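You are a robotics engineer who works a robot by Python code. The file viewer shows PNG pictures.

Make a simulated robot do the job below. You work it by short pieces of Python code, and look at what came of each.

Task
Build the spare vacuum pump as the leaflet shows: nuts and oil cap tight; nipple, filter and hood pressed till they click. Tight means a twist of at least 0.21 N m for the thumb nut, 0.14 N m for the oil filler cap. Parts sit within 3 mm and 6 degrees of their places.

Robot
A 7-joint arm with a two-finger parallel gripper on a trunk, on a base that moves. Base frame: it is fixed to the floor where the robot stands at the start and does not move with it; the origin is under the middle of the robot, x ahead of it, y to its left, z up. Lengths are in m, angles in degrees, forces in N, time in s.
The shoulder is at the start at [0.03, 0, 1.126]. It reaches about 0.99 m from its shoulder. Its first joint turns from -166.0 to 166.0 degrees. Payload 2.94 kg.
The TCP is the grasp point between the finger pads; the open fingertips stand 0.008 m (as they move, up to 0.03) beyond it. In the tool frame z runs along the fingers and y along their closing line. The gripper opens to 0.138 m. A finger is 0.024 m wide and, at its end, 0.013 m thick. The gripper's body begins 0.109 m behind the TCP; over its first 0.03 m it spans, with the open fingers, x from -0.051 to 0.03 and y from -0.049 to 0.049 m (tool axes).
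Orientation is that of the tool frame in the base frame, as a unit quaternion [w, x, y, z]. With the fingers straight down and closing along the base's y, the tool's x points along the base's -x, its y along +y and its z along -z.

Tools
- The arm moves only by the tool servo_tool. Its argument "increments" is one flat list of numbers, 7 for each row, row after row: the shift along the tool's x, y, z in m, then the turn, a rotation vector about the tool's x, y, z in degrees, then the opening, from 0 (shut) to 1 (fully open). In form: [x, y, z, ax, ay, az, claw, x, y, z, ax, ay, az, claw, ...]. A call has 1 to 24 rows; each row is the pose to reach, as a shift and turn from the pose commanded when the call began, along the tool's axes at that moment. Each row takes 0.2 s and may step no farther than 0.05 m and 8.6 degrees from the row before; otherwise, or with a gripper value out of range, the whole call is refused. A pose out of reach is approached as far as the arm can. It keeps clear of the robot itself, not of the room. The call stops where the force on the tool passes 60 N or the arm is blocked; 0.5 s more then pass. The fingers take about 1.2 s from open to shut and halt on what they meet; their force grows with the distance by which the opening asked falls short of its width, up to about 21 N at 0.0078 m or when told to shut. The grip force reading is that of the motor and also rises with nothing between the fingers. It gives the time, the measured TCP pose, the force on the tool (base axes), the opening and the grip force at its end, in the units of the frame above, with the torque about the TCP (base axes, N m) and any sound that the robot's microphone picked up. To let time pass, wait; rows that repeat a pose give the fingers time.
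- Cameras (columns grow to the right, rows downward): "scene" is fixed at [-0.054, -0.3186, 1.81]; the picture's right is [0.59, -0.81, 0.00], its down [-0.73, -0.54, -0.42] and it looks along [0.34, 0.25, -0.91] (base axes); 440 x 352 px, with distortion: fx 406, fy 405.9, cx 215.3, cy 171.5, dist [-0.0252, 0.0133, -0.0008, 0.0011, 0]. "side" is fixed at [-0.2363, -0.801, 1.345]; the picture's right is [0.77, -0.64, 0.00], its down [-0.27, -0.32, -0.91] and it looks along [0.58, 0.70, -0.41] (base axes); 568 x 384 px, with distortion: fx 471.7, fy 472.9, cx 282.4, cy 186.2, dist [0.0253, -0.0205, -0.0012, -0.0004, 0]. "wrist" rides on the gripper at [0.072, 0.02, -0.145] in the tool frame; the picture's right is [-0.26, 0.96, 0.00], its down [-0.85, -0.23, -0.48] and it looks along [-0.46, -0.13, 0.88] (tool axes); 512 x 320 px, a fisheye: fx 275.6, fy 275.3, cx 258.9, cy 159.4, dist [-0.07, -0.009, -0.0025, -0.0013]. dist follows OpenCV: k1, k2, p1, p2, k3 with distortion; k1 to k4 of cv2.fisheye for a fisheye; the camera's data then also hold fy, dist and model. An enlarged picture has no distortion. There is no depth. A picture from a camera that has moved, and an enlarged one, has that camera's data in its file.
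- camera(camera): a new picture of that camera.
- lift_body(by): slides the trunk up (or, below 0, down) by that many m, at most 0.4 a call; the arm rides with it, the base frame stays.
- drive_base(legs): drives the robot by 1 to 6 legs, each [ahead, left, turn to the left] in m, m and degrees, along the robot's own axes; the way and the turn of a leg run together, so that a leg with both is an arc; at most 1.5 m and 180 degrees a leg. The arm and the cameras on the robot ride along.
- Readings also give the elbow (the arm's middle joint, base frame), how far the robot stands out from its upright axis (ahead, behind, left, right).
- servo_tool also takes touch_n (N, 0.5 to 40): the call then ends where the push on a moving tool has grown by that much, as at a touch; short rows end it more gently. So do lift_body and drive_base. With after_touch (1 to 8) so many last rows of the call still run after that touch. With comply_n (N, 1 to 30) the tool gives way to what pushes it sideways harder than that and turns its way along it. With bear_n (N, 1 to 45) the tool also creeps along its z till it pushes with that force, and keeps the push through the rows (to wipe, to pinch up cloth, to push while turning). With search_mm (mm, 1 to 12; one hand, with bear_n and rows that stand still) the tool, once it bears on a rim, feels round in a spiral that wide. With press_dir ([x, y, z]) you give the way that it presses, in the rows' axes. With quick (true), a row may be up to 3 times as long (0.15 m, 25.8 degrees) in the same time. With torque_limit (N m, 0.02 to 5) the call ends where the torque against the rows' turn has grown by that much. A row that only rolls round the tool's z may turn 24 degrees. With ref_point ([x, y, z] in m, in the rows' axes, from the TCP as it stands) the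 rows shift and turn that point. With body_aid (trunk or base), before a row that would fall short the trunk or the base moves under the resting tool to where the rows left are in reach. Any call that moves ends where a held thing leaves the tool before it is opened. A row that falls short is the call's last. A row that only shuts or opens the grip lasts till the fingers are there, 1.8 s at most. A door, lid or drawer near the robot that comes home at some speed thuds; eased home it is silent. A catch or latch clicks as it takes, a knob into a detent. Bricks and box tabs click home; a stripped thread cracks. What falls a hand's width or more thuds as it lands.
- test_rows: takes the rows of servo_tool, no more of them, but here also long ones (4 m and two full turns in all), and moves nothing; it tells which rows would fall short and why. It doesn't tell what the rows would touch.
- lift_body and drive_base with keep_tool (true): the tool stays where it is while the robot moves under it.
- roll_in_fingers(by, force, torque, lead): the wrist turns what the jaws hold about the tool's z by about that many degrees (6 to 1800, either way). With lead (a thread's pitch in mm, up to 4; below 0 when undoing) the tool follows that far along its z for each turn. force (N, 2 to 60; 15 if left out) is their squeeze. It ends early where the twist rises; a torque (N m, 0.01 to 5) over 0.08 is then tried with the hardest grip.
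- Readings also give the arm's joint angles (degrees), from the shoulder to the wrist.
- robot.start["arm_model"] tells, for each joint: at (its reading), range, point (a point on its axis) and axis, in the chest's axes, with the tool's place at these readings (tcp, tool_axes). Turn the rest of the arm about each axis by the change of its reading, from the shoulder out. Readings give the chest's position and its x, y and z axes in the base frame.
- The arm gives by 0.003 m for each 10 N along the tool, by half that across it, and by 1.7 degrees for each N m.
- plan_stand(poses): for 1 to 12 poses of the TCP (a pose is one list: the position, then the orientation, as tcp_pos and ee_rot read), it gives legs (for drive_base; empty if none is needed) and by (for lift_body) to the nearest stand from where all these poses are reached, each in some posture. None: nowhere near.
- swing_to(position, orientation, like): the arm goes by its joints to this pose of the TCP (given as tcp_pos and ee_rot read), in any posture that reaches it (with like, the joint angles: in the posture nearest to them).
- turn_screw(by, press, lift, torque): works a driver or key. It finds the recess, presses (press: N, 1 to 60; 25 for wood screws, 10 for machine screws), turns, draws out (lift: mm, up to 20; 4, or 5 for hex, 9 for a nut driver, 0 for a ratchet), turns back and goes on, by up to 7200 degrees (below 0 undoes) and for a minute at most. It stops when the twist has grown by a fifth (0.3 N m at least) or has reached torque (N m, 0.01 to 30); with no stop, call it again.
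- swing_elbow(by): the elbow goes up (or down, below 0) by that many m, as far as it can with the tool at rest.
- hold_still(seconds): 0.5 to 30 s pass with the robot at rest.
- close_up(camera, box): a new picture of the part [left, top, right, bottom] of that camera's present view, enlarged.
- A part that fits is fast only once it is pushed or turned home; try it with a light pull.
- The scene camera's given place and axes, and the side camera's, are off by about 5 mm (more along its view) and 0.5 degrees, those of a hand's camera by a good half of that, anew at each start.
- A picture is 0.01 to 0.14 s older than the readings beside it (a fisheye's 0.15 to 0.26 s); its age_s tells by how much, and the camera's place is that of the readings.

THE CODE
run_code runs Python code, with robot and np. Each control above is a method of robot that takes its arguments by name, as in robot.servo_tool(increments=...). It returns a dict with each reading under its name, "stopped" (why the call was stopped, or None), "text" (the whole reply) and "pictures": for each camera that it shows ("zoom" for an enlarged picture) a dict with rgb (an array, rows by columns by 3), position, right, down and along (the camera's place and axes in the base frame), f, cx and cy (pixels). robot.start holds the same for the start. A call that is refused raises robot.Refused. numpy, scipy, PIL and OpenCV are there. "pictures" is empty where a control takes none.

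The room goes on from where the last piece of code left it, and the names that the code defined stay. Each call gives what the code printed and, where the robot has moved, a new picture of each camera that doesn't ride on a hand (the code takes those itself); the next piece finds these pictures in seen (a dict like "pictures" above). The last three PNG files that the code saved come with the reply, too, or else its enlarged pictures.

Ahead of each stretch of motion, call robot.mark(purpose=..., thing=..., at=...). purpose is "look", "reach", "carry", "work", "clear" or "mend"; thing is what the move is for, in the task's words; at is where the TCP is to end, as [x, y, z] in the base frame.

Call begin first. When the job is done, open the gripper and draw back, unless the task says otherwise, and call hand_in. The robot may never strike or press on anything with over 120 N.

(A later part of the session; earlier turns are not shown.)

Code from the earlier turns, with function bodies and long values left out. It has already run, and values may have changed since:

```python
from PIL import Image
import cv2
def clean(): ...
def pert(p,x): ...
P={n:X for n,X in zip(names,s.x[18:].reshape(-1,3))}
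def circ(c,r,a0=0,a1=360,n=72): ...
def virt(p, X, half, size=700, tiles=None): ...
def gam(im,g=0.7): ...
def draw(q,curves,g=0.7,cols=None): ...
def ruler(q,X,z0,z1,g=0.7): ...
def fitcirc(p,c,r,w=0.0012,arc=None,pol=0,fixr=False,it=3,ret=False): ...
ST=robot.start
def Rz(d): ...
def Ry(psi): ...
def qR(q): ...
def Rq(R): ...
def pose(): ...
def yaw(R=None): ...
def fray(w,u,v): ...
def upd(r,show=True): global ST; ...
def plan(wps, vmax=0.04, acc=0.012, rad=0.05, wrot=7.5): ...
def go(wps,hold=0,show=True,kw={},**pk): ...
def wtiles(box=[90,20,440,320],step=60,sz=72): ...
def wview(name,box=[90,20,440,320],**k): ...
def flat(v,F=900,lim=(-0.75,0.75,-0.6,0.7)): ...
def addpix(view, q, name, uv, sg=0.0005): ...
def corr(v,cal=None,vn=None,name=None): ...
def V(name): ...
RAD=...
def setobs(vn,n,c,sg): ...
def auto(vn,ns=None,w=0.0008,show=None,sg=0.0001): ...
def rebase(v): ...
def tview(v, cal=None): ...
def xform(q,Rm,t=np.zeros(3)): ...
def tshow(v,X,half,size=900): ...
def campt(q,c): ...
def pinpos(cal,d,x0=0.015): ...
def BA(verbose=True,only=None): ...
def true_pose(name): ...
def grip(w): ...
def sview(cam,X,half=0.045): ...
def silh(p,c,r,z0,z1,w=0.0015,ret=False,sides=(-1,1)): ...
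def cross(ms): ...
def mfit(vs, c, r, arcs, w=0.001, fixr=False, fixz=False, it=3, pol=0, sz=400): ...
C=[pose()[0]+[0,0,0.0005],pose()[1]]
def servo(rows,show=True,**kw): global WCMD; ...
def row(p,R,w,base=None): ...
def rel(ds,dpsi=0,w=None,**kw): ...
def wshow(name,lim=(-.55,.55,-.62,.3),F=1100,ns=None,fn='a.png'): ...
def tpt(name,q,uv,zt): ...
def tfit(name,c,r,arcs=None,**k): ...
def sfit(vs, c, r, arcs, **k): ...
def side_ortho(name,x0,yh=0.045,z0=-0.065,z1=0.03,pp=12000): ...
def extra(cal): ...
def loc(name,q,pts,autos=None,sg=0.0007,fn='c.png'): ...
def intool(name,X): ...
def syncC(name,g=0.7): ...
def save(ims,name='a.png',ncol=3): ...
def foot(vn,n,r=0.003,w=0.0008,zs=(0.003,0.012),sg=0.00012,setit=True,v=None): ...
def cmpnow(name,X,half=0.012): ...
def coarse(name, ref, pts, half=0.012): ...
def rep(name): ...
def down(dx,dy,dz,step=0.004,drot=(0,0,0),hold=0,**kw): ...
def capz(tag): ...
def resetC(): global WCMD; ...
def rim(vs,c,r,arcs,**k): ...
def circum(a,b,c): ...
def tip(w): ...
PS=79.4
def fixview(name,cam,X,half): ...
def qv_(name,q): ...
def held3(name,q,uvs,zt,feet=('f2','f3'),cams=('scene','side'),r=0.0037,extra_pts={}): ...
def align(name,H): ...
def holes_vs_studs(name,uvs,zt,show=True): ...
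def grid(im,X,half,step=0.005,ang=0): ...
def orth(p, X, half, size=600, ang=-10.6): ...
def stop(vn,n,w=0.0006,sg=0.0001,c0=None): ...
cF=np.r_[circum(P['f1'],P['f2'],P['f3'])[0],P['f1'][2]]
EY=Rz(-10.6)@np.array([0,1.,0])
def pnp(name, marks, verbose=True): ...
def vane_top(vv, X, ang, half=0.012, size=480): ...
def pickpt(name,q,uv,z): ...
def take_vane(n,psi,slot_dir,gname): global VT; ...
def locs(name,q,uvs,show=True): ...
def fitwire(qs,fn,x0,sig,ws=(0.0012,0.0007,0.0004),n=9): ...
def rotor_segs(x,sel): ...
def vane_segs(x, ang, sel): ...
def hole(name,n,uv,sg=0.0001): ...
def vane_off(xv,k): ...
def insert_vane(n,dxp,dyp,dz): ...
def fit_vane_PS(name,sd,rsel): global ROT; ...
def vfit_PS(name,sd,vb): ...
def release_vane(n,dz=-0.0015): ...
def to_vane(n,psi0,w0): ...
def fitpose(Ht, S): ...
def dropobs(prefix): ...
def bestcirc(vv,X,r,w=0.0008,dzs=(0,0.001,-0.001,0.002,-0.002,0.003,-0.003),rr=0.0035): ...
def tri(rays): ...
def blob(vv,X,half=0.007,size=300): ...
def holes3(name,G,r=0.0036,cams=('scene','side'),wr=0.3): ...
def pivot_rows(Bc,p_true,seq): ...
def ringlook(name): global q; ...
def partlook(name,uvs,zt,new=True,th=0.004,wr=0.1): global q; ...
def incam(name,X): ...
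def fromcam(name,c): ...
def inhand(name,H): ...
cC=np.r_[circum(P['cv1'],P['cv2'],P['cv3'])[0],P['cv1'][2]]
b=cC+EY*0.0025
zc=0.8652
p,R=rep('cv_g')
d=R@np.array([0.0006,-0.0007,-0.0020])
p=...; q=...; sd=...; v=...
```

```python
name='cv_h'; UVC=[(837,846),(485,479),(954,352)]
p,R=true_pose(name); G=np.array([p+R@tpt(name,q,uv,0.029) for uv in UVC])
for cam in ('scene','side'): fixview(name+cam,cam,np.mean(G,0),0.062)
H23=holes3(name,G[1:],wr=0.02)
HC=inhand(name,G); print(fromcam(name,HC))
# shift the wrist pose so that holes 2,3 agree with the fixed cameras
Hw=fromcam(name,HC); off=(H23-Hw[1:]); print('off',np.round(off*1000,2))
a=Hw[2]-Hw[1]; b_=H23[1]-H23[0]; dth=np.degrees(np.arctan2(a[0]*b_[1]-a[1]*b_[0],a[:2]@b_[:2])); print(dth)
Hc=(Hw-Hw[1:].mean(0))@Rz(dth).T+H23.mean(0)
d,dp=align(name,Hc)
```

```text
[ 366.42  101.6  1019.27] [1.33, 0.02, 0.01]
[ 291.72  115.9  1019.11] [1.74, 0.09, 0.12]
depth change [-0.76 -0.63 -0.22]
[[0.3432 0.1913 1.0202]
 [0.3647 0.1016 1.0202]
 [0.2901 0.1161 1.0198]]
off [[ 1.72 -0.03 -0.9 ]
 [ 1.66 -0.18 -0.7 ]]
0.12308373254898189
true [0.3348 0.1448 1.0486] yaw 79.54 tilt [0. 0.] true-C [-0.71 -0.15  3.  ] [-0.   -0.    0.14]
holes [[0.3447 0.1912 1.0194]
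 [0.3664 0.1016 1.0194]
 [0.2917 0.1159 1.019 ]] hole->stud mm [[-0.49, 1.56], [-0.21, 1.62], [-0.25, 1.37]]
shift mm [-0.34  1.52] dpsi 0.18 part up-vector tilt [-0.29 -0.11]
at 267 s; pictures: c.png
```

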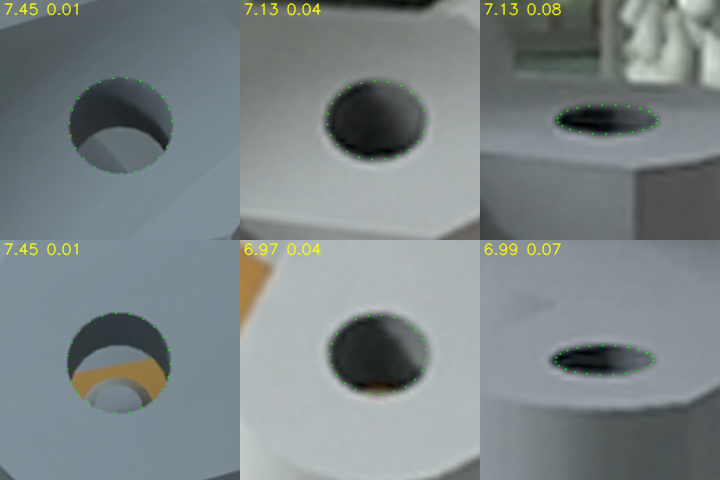

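```python
r=down(-0.0003,0.0013,-0.040,step=0.004,drot=(0,0.2,0.15),touch_n=4)
v=wview('cv_h2',[100,0,420,260]); rebase(v); q=wshow('cv_h2',(-.7,.7,-.65,.45),ns=['s1','s2','s3'])
sd=sview('side',cF+[0,0,0.06],0.07); Image.fromarray(gam(virt(sd,cF+[0,0,0.06],0.07,900)['rgb'])).save('b.png')
```

```text
t=269.2 [0.3354 0.1464 1.0123] yaw 79.54 tilt [0. 0.] w 0.0239 gf 20.6 F [0.2, -0.7, -1.1] M [0.02, -0.03, -0.01] j7 -53.1 | stopped in row 10: the force on the tool changed by as much as was asked; the commanded pose now lies on the row's line, as far along as the tool got ["joints allow a turn about the tool's z of: [240.0, -170.0]", "stopped in row 10: the force on the tool changed by as much as was asked; the commanded pose now lies on the row's line, as far along as the tool got"]
given-vs-tcp [ 0.9 -0.7 -0.2] [0.001 0.029 0.209]
at 269 s; pictures: scene, side, a.png, b.png
```

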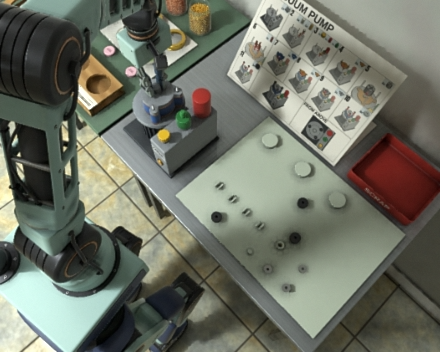

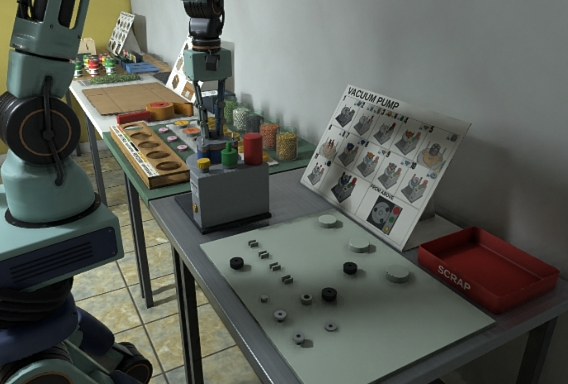

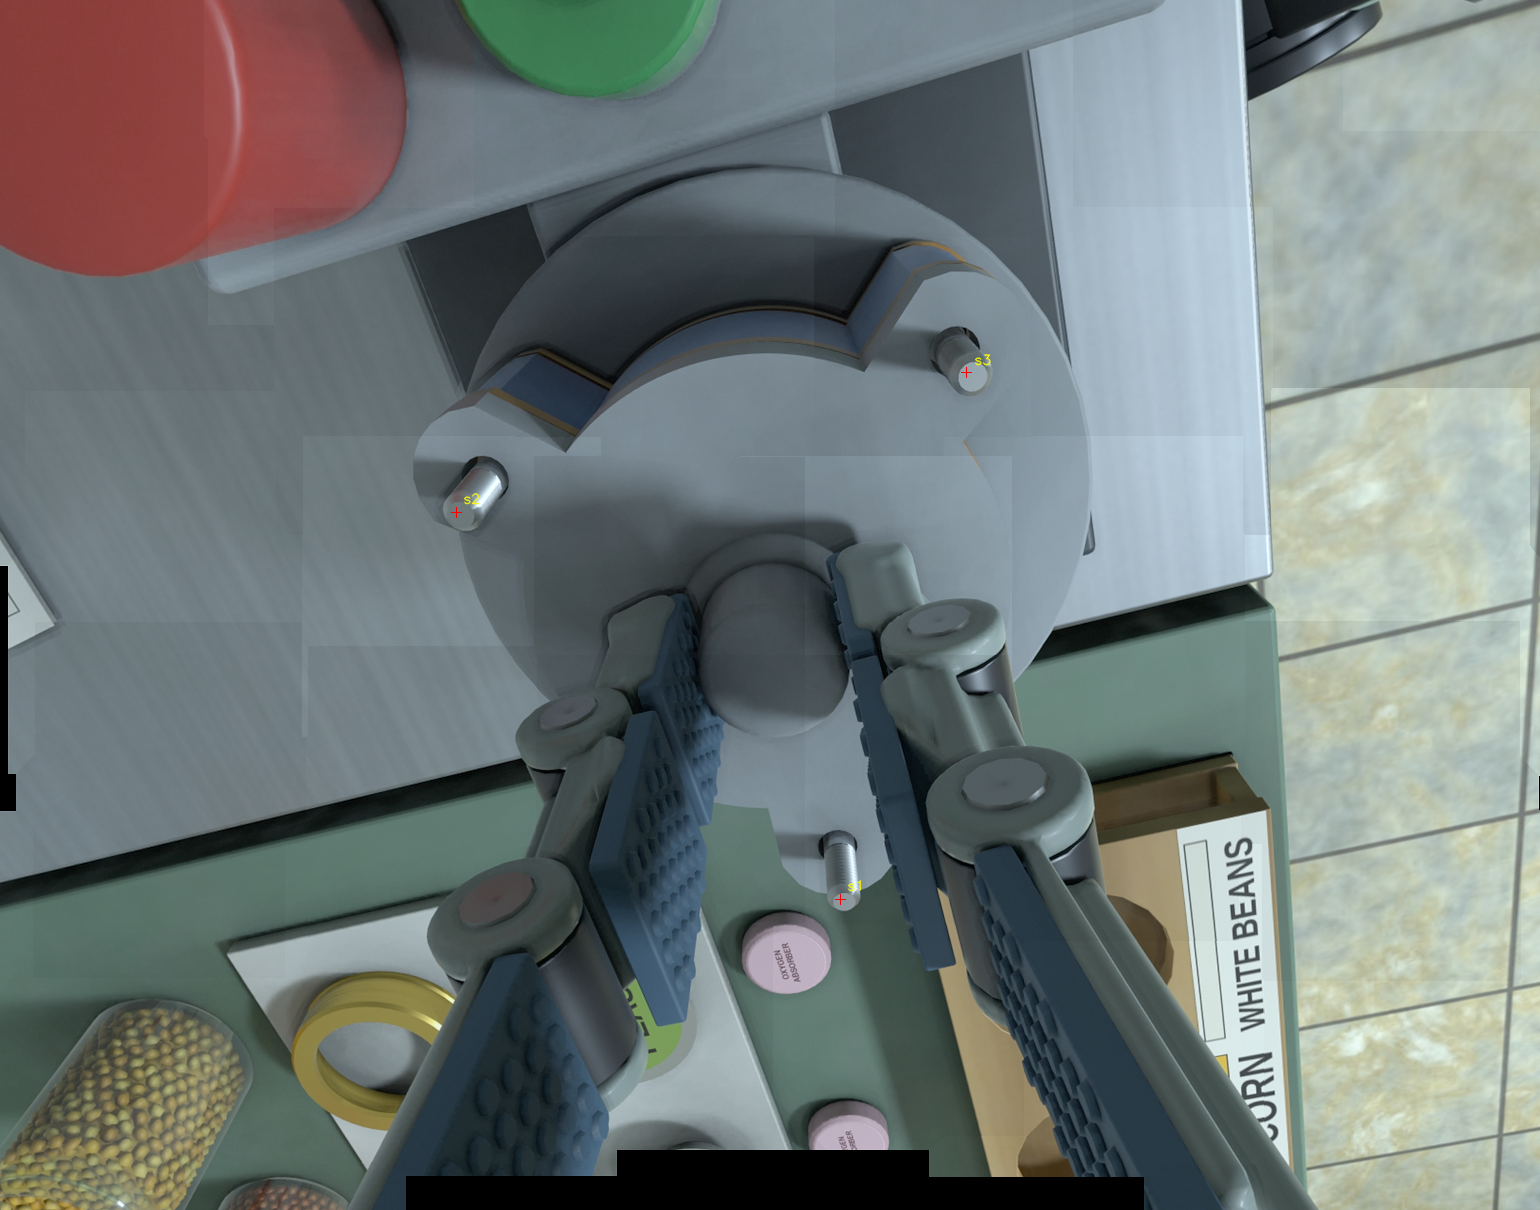

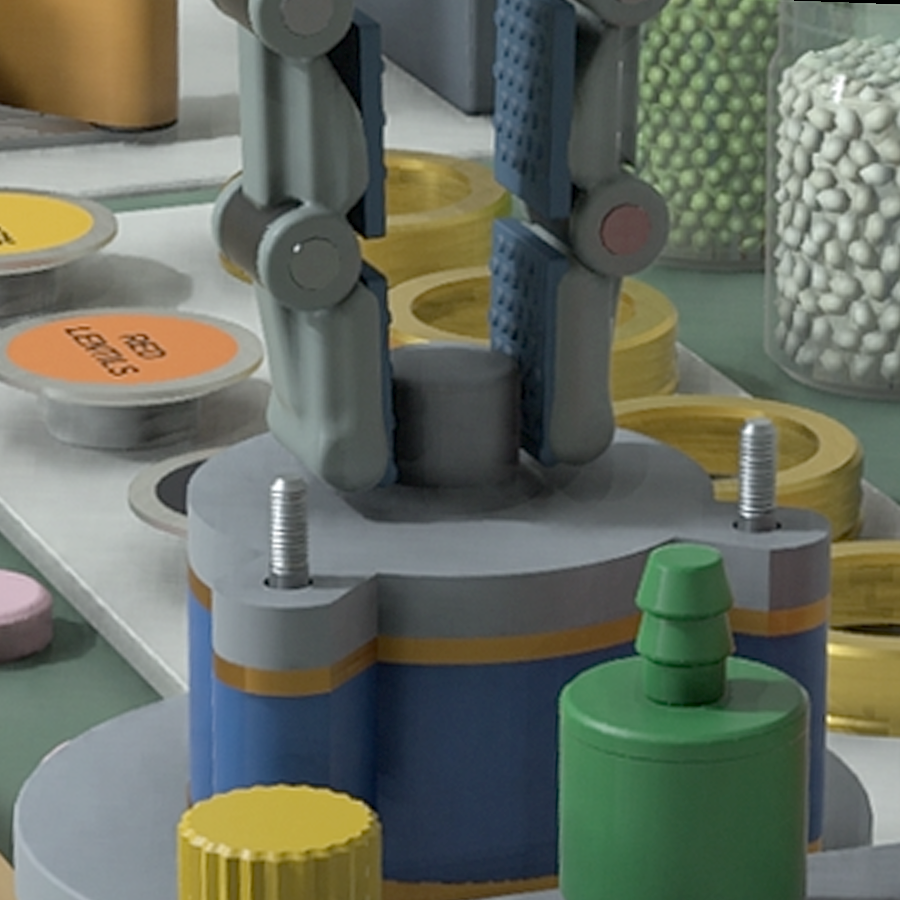

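```python
ims=[]
for n in ('w1','w2','w3','nut1','nut2','nut3'):
    fixview(n+'sc','scene',P[n],0.03); fixview(n+'sd','side',P[n],0.03)
for n in ('w1','w2','w3'): ims.append(ruler(virt(V(n+'sd'),P[n]-[0,0,0.003],0.018,600),P[n],0.805,0.835))
for n in ('w1','w2','w3'): ims.append(gam(virt(V(n+'sc'),P[n]-[0,0,0.003],0.018,600)['rgb']))
save(ims,'a.png',3); ims=[]
for n in ('nut1','nut2','nut3'): ims.append(ruler(virt(V(n+'sd'),P[n]-[0,0,0.006],0.022,600),P[n],0.805,0.835,g=0.55))
for n in ('nut1','nut2','nut3'): ims.append(gam(virt(V(n+'sc'),P[n]-[0,0,0.006],0.022,600)['rgb'],0.55))
save(ims,'b.png',3)
z=robot.close_up(camera='scene',box=[225,0,410,170])['pictures']['zoom']['rgb']; clean()
T=[robot.close_up(camera='side',box=bx)['pictures']['zoom']['rgb'] for bx in ([345,140,405,200],[375,145,435,205],[355,180,415,240])]; clean()
save([gam(cv2.resize(t,(640,640))) for t in T],'c.png',3)
```

```text
at 269 s; pictures: a.png, b.png, c.png
```

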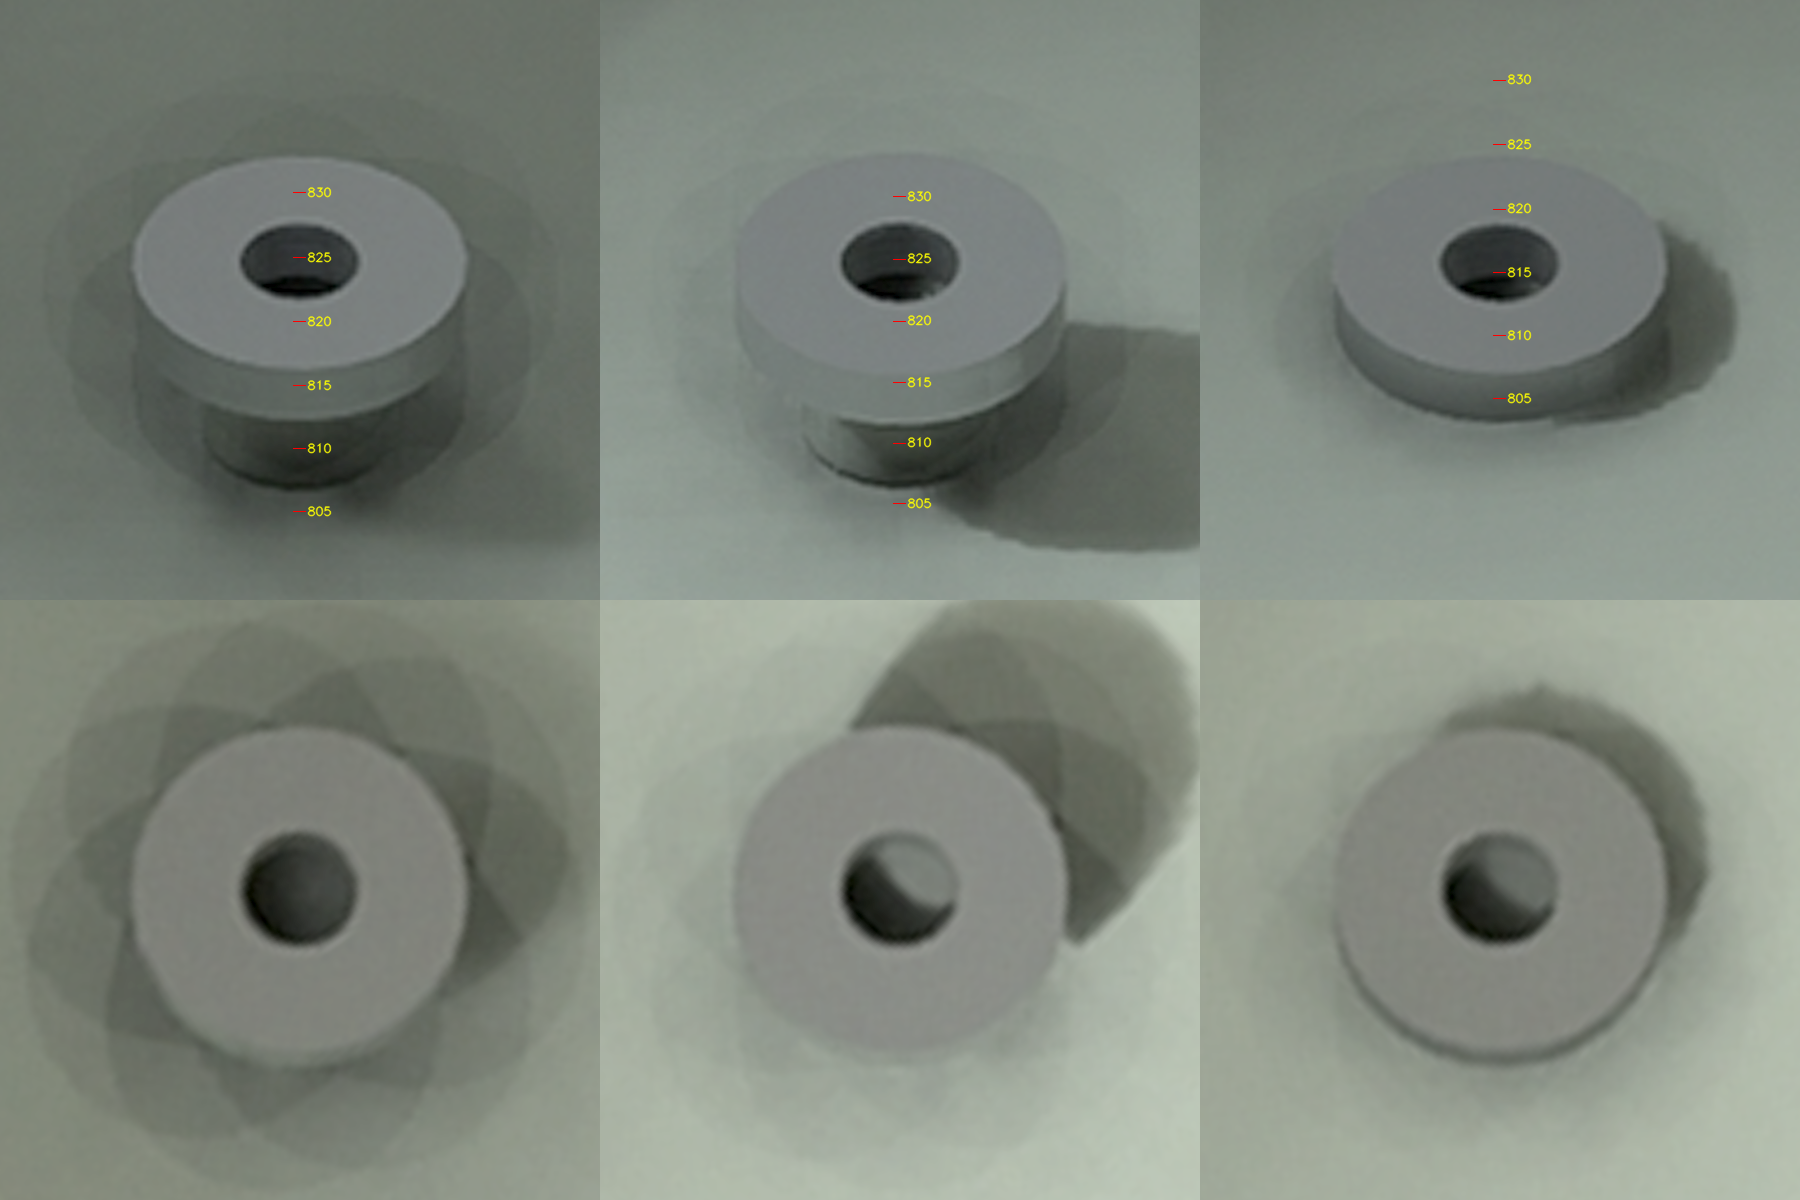

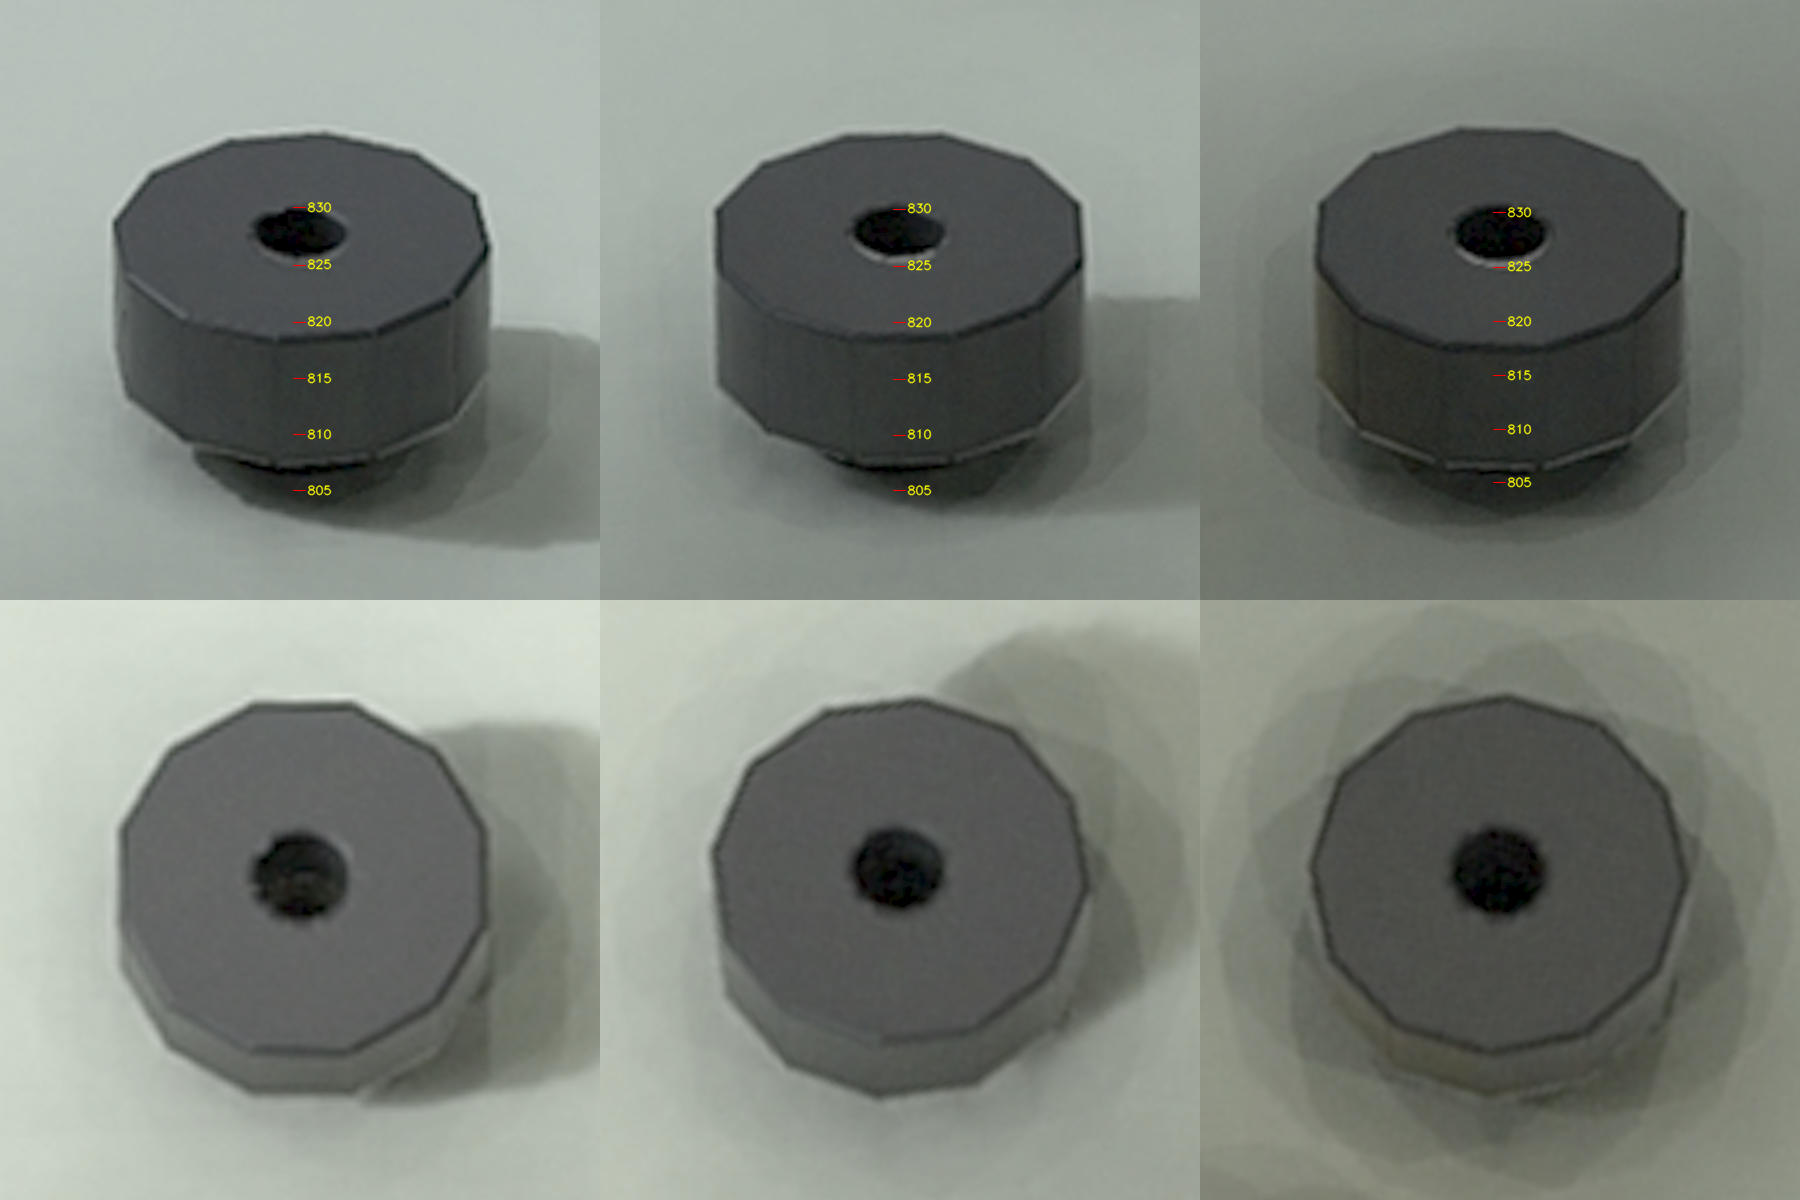

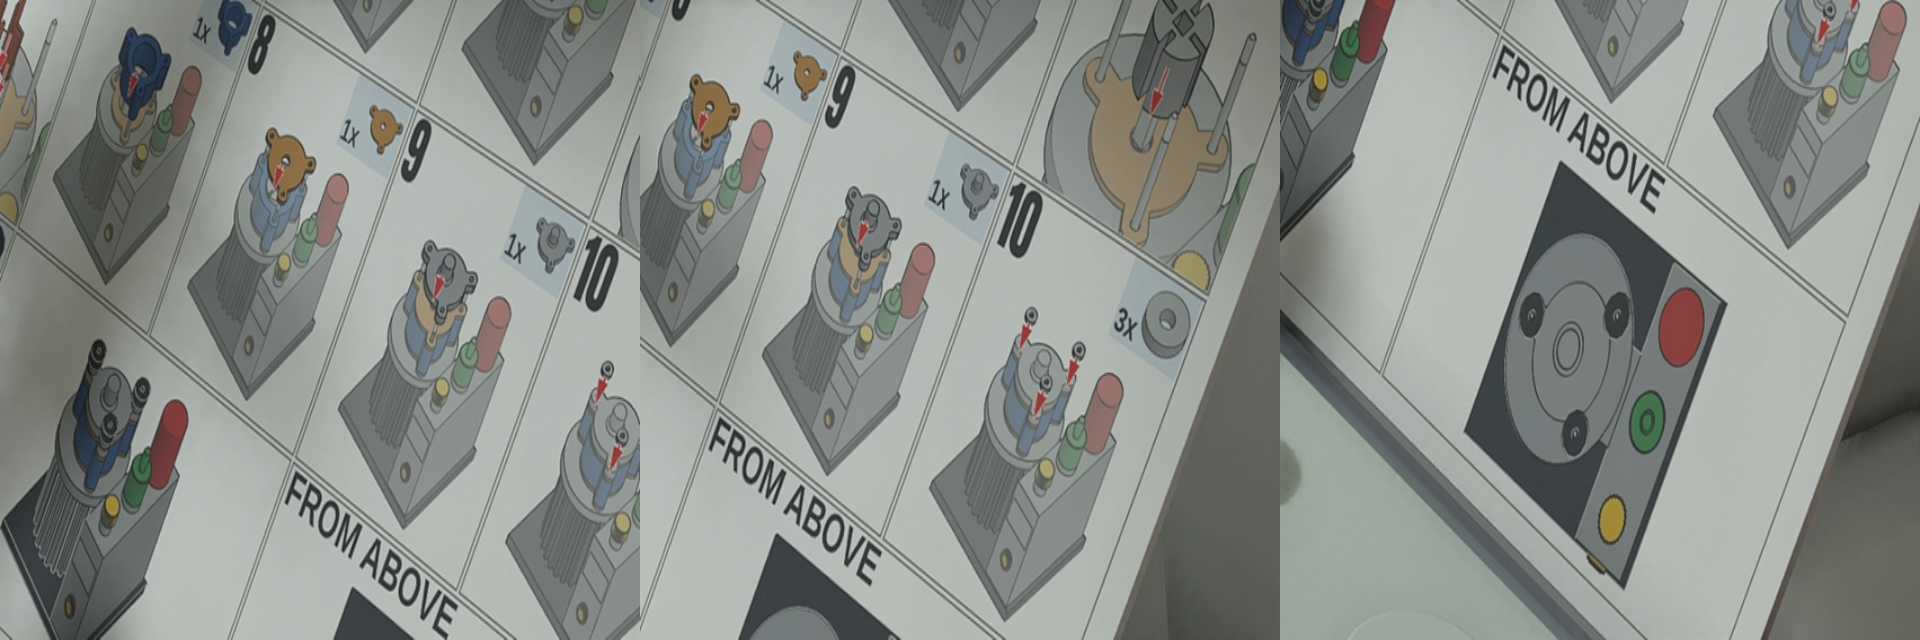

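```python
ims=locs('cv_h2',q,{'s1':(843,901),'s2':(460,515),'s3':(971,377)}); rep('cv_h2'); print(fromcam('cv_h2',HC)); syncC('cv_h2',0.7)
robot.mark(purpose='clear',thing='cover',at=[0.335,0.146,1.06])
grip(0.034)
YW=58.
def to_washer(n,dz=0.0015,w0=0.034,psi0=None):
    global q
    b=P[n]; zc=b[2]-0.003+tip(0.02); p=C[0].copy()
    robot.mark(purpose='reach',thing='washer',at=[float(b[0]),float(b[1]),float(zc)])
    go([([p[0],p[1],1.065],yaw() if psi0 is None else psi0,w0),([0.255,-0.08,1.055],None,None),([b[0],b[1],0.93],YW,0.03),([b[0],b[1],zc+dz],YW,0.03)],rad=0.04,hold=2)
    v=wview(n+'_g',[100,0,420,260]); rebase(v); q=wshow(n+'_g',(-.7,.7,-.65,.45),ns=['w1','w2','w3','peg','nut1','nut2','nut3'])
    sd=fixview(n+'_gside','side',b,0.03); Image.fromarray(gam(virt(sd,b,0.025,800)['rgb'])).save('b.png')
to_washer('w1')
```

```text
pnp cv_h2 [ 0.5  -0.75 -0.26] [ 0.01 -0.01  0.02] res [[0.0, 0.01], [0.32, -0.08], [-0.02, -0.01]]
true [0.3359 0.1457 1.012 ] yaw 79.56 tilt [0.01 0.01] true-C [ 0.5  -0.75 -0.26] [ 0.01 -0.01  0.02]
[[0.3443 0.1921 0.9837]
 [0.3658 0.1025 0.9836]
 [0.2912 0.1169 0.9832]]
t=269.8 [0.3355 0.1465 1.0125] yaw 79.54 tilt [0. 0.] w 0.0341 gf 0.1 F [-0.5, -0.6, -0.8] M [-0.01, -0.02, 0.01] j7 -53.1 | None ['mean force: [-0.04, 0.17, -0.78]', "joints allow a turn about the tool's z of: [240.0, -170.0]"]
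t=274.1 [ 0.1713 -0.3094  0.847 ] yaw 57.90 tilt [0.09 0.31] w 0.0299 gf 0.1 F [0.1, -0.4, -0.4] M [0.0, 0.01, 0.03] j7 -117.2 | None ['mean force: [0.49, 0.29, 0.16]', "joints allow a turn about the tool's z of: [340.0, -120.0]"]
   meas-cmd [0.25 2.13 0.56] [ 0.31 -0.09 -0.1 ]
given-vs-tcp [ 1.42  0.01 -0.84] [-0.186  0.146  0.345]
at 274 s; pictures: scene, side, a.png, b.png
```

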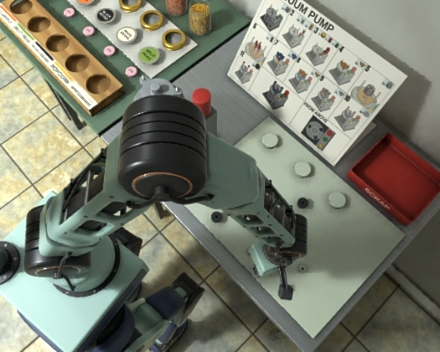

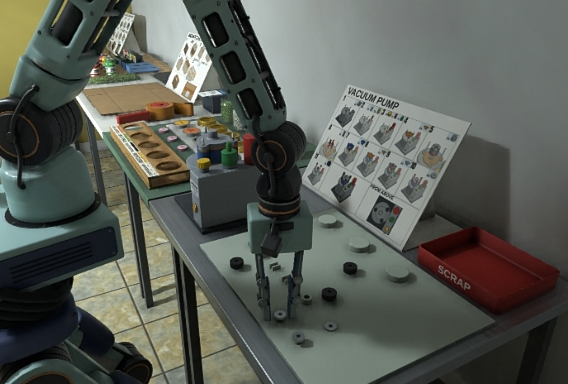

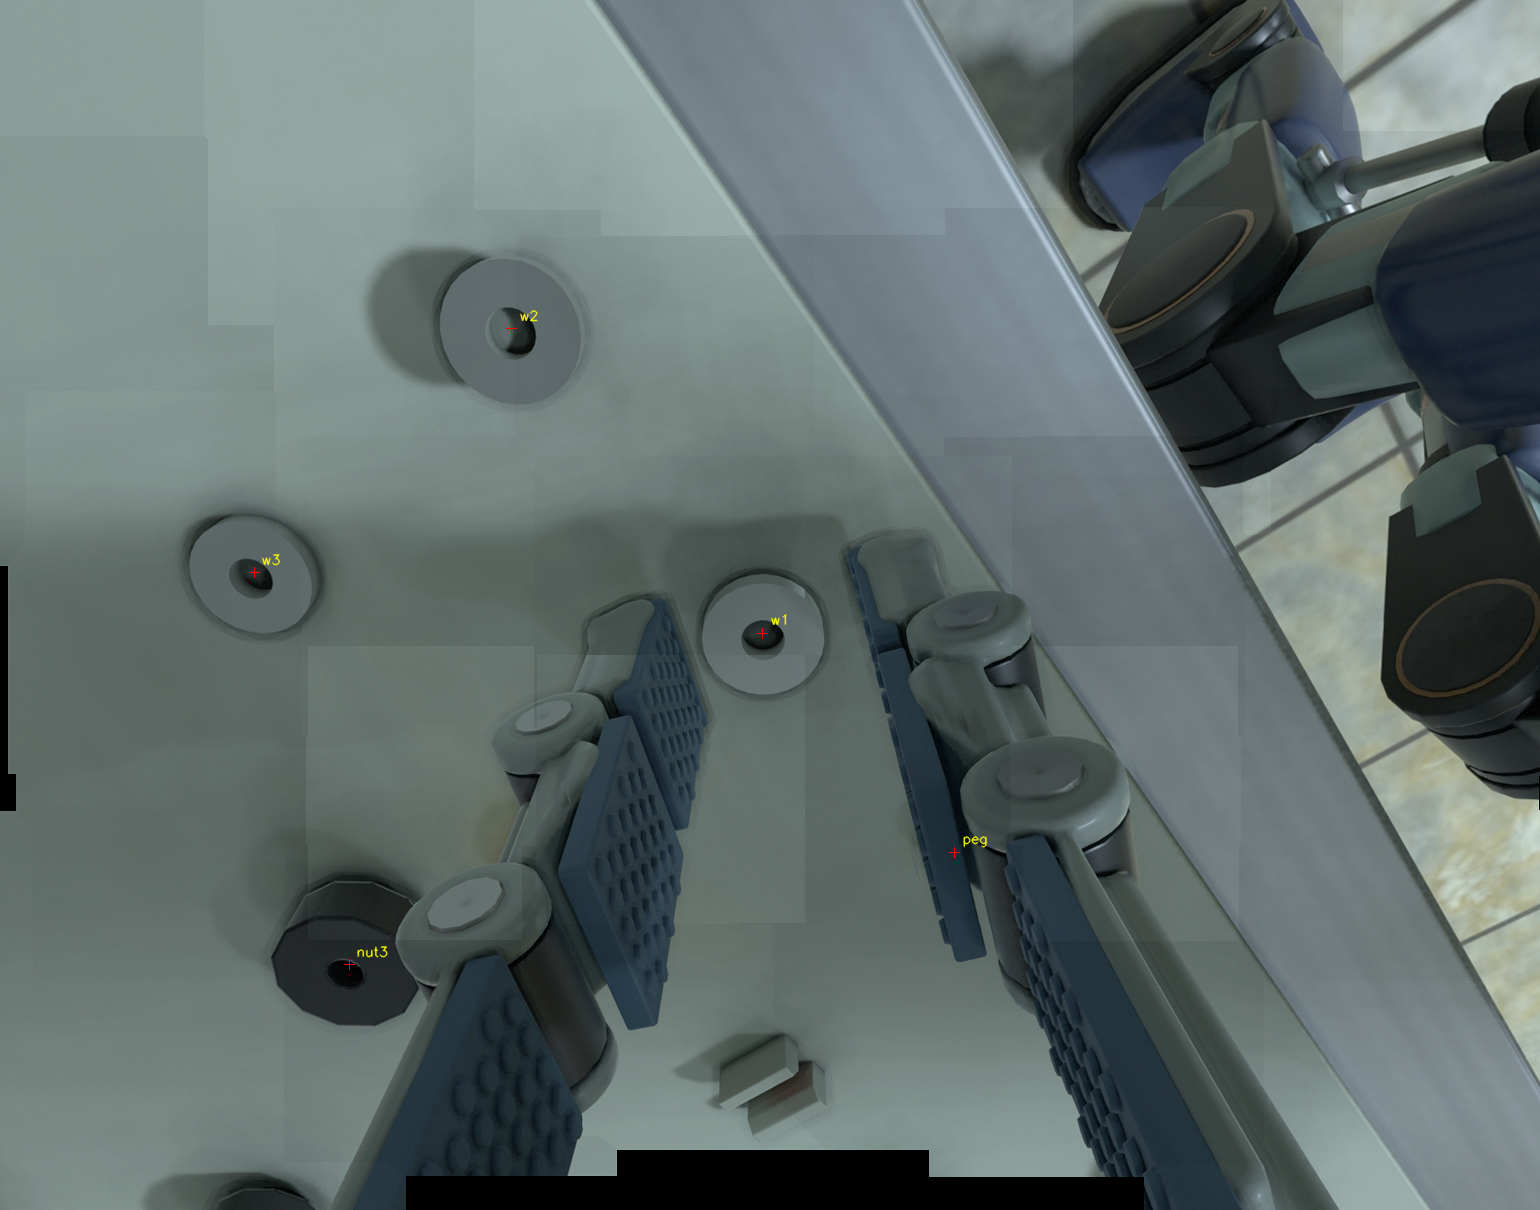

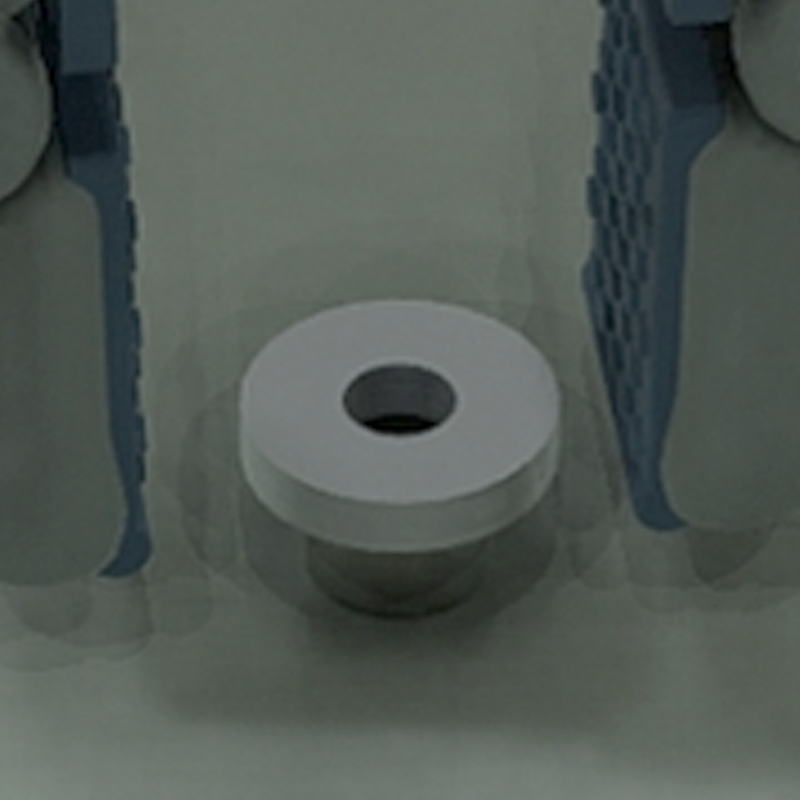

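```python
print({n:RAD[n] for n in ('w1','w2','w3','nut3')})
pnp('w1_g',[hole('w1_g',n,uv,0.00015) for n,uv in (('w1',(763,638)),('w2',(511,333)),('w3',(251,578)),('nut3',(346,973)))])
p,R=rep('w1_g'); print(1000*intool('w1_g',P['w1']))
for n in ('w1','w2','w3'):
    c,r,e=fitcirc(V('w1_g'),P[n],0.01,w=0.0006); print(n,np.round(1000*(c-P[n]),2),round(2000*r,3),round(e,3))
```

```text
{'w1': 0.00345, 'w2': 0.00345, 'w3': 0.00345, 'nut3': 0.0033}
w1 7.18 0.02
w2 7.2 0.01
w3 7.16 0.01
nut3 6.75 0.03
pnp w1_g [-0.3  -0.35 -1.83] [-0.02  0.06  0.06] res [[-0.01, -0.0], [-0.04, 0.01], [-0.05, 0.05], [0.11, -0.1]]
true [ 0.171  -0.3097  0.8452] yaw 57.96 tilt [0.03 0.29] true-C [-0.14  1.04 -1.47] [ 0.2   0.   -0.01]
[ 1.5748 -1.0358 20.4478]
w1 [-0.04  0.03  0.  ] 20.021 0.019
w2 [-0.06  0.02  0.  ] 19.947 0.013
w3 [-0.11  0.    0.  ] 19.963 0.013
at 274 s; pictures: none, as the robot has not moved
```

```python
grip(0)
def washer_in_hand(name,zt0=0.0204,show='c.png'):
    v=wview(name,[190,90,330,220]); rebase(v)
    p,R=true_pose(name); vv=V(name); c=p+R@np.array([0.001,0.0003,zt0]); cam=np.array(vv['position'])
    qq=virt(vv,c,0.018,900)
    best=None
    for dx in (0,-0.001,0.001,-0.002,0.002):
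        c1,r1,e1=fitcirc(vv,c+R@[dx,0,0],0.0036,w=0.0009)
        s_=e1+abs(r1-0.0036)*400
        if best is None or s_<best[0]: best=(s_,c1,r1,e1)
    _,c1,r1,e1=best
    c2,r2,e2=fitcirc(vv,c1,0.01,w=0.0006,arc=[(yaw()-60,yaw()+60),(yaw()+120,yaw()+240)])
    print('hole',round(2000*r1,2),round(e1,3),'outer',round(2000*r2,3),round(e2,3),'dc',np.round(1000*(c2-c1),2),'tool',np.round(1000*R.T@(c1-p),2))
    Image.fromarray(draw(qq,[circ(c1,r1,n=24),circ(c2,r2,n=48)])).save(show)
    return R.T@(c1-p)
WT=washer_in_hand('w1_c')
sd=fixview('w1_cside','side',P['w1'],0.03); Image.fromarray(gam(virt(sd,P['w1'],0.025,800)['rgb'])).save('b.png')
```

```text
t=274.9 [ 0.1713 -0.3094  0.847 ] yaw 57.90 tilt [0.09 0.31] w 0.0181 gf 20.8 F [0.2, 0.0, -0.2] M [0.0, 0.0, -0.01] j7 -117.2 | None ['mean force: [0.02, -0.08, 0.01]', "joints allow a turn about the tool's z of: [340.0, -120.0]"]
given-vs-tcp [ 1.42  0.01 -0.84] [-0.188  0.144  0.349]
hole 7.09 0.01 outer 19.976 0.025 dc [-0.02 -0.03  0.  ] tool [ 2.01  0.54 20.41]
at 275 s; pictures: scene, side, c.png, b.png
```

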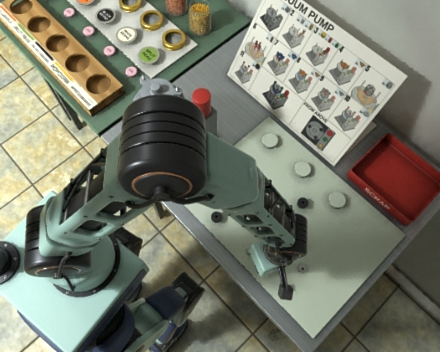

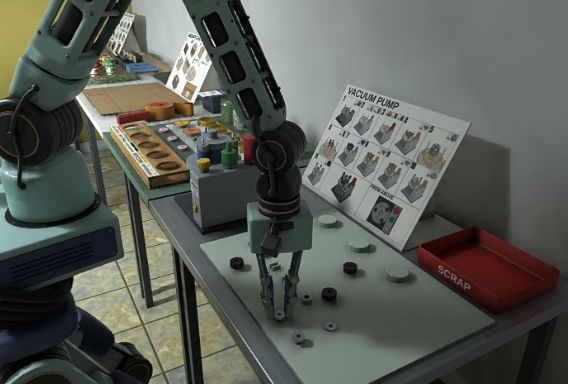

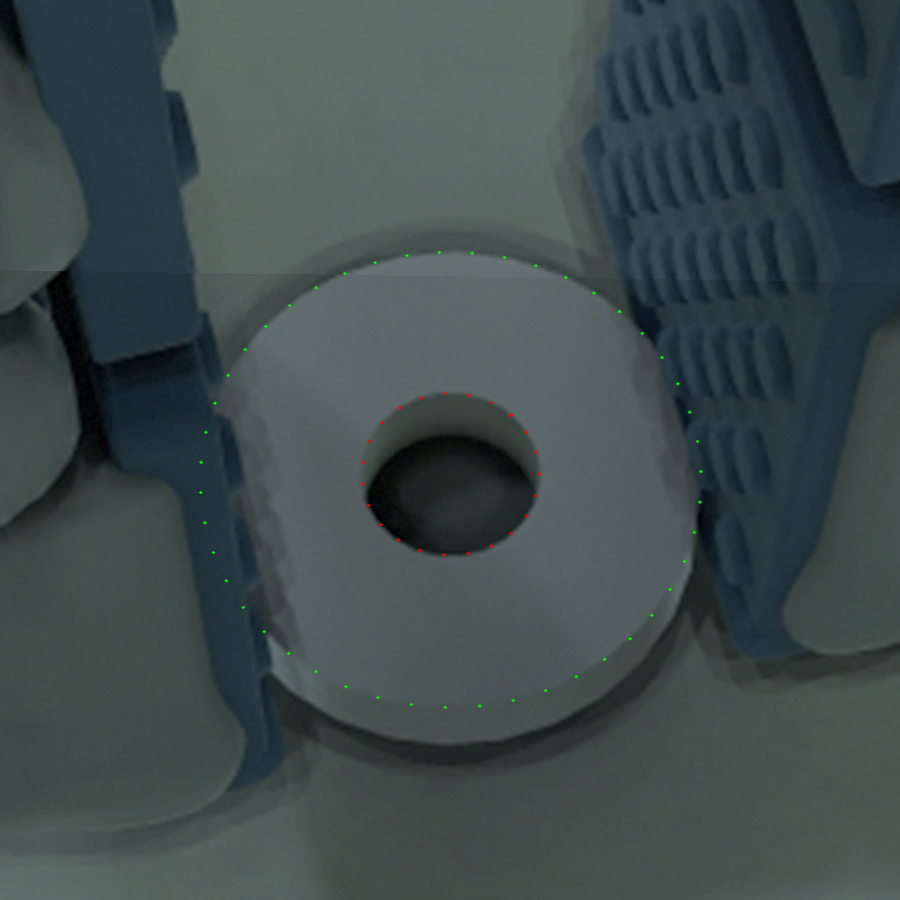

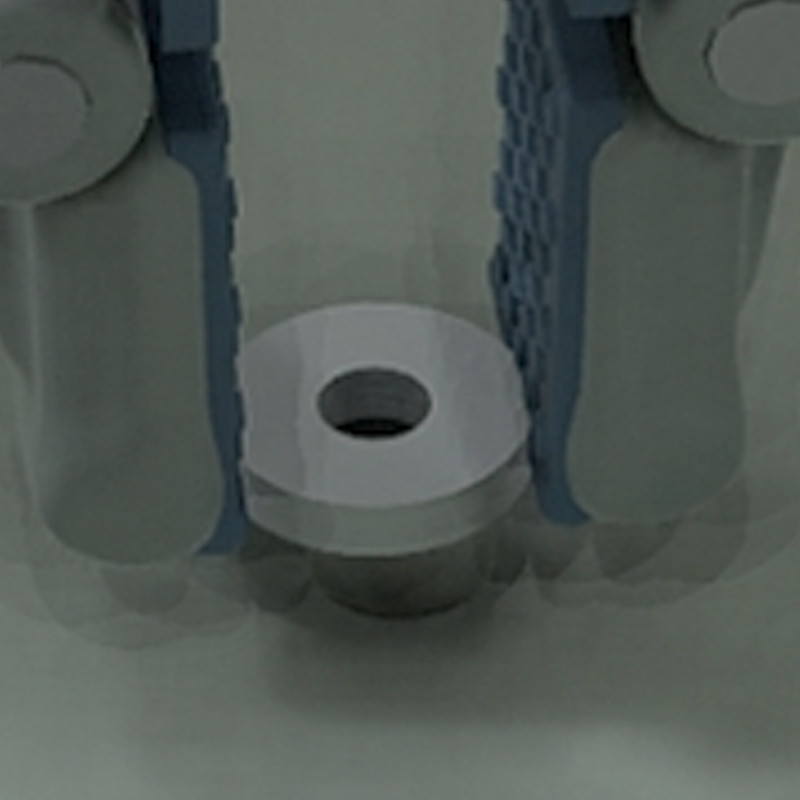

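```python
def carry_to(sn,name,T,th,thing,psi,zend,gap=0.005):
    global q
    S=P[sn]; tg=S-Ry(psi)@np.array([T[0],T[1],0]); zh=S[2]+T[2]+th+gap; p=C[0].copy()
    robot.mark(purpose='carry',thing=thing,at=[float(tg[0]),float(tg[1]),float(zend)])
    u=(tg-p)*[1,1,0]; L=np.linalg.norm(u); u/=L
    mid=p+u*max(0.03,(-0.09-p[1])/u[1])
    go([([p[0],p[1],0.90],yaw(),0),([mid[0],mid[1],1.07],None,0),([tg[0],tg[1],1.07],psi,0),([tg[0],tg[1],zh],psi,0)],rad=0.05,hold=2)
    look_stud(sn,name)
def look_stud(sn,name):
    global q
    S=P[sn]
    v=wview(name,[100,0,420,260]); rebase(v); q=wshow(name,(-.7,.7,-.65,.45),ns=['s1','s2','s3'])
    sd=fixview(name+'side','side',S,0.03); sc=fixview(name+'scene','scene',S,0.03)
    save([gam(virt(sd,S,0.022,800)['rgb']),gam(virt(sc,S,0.022,800)['rgb'])],'b.png',2)
carry_to('s1','w1_h',WT,0.004,'washer',YW,0.9835+0.0244)
```

```text
t=279.4 [0.3471 0.1928 1.0276] yaw 58.05 tilt [-0.27  0.25] w 0.0181 gf 20.8 F [-0.2, 0.3, 0.1] M [-0.02, 0.0, -0.01] j7 -26.4 | None ['mean force: [0.17, -0.32, -0.08]', "joints allow a turn about the tool's z of: [210.0, -190.0]"]
   meas-cmd [ 1.29 -1.53 -1.52] [0.25 0.27 0.05]
given-vs-tcp [-1.52  1.89  0.16] [-0.115  0.051  0.091]
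at 279 s; pictures: scene, side, a.png, b.png
```

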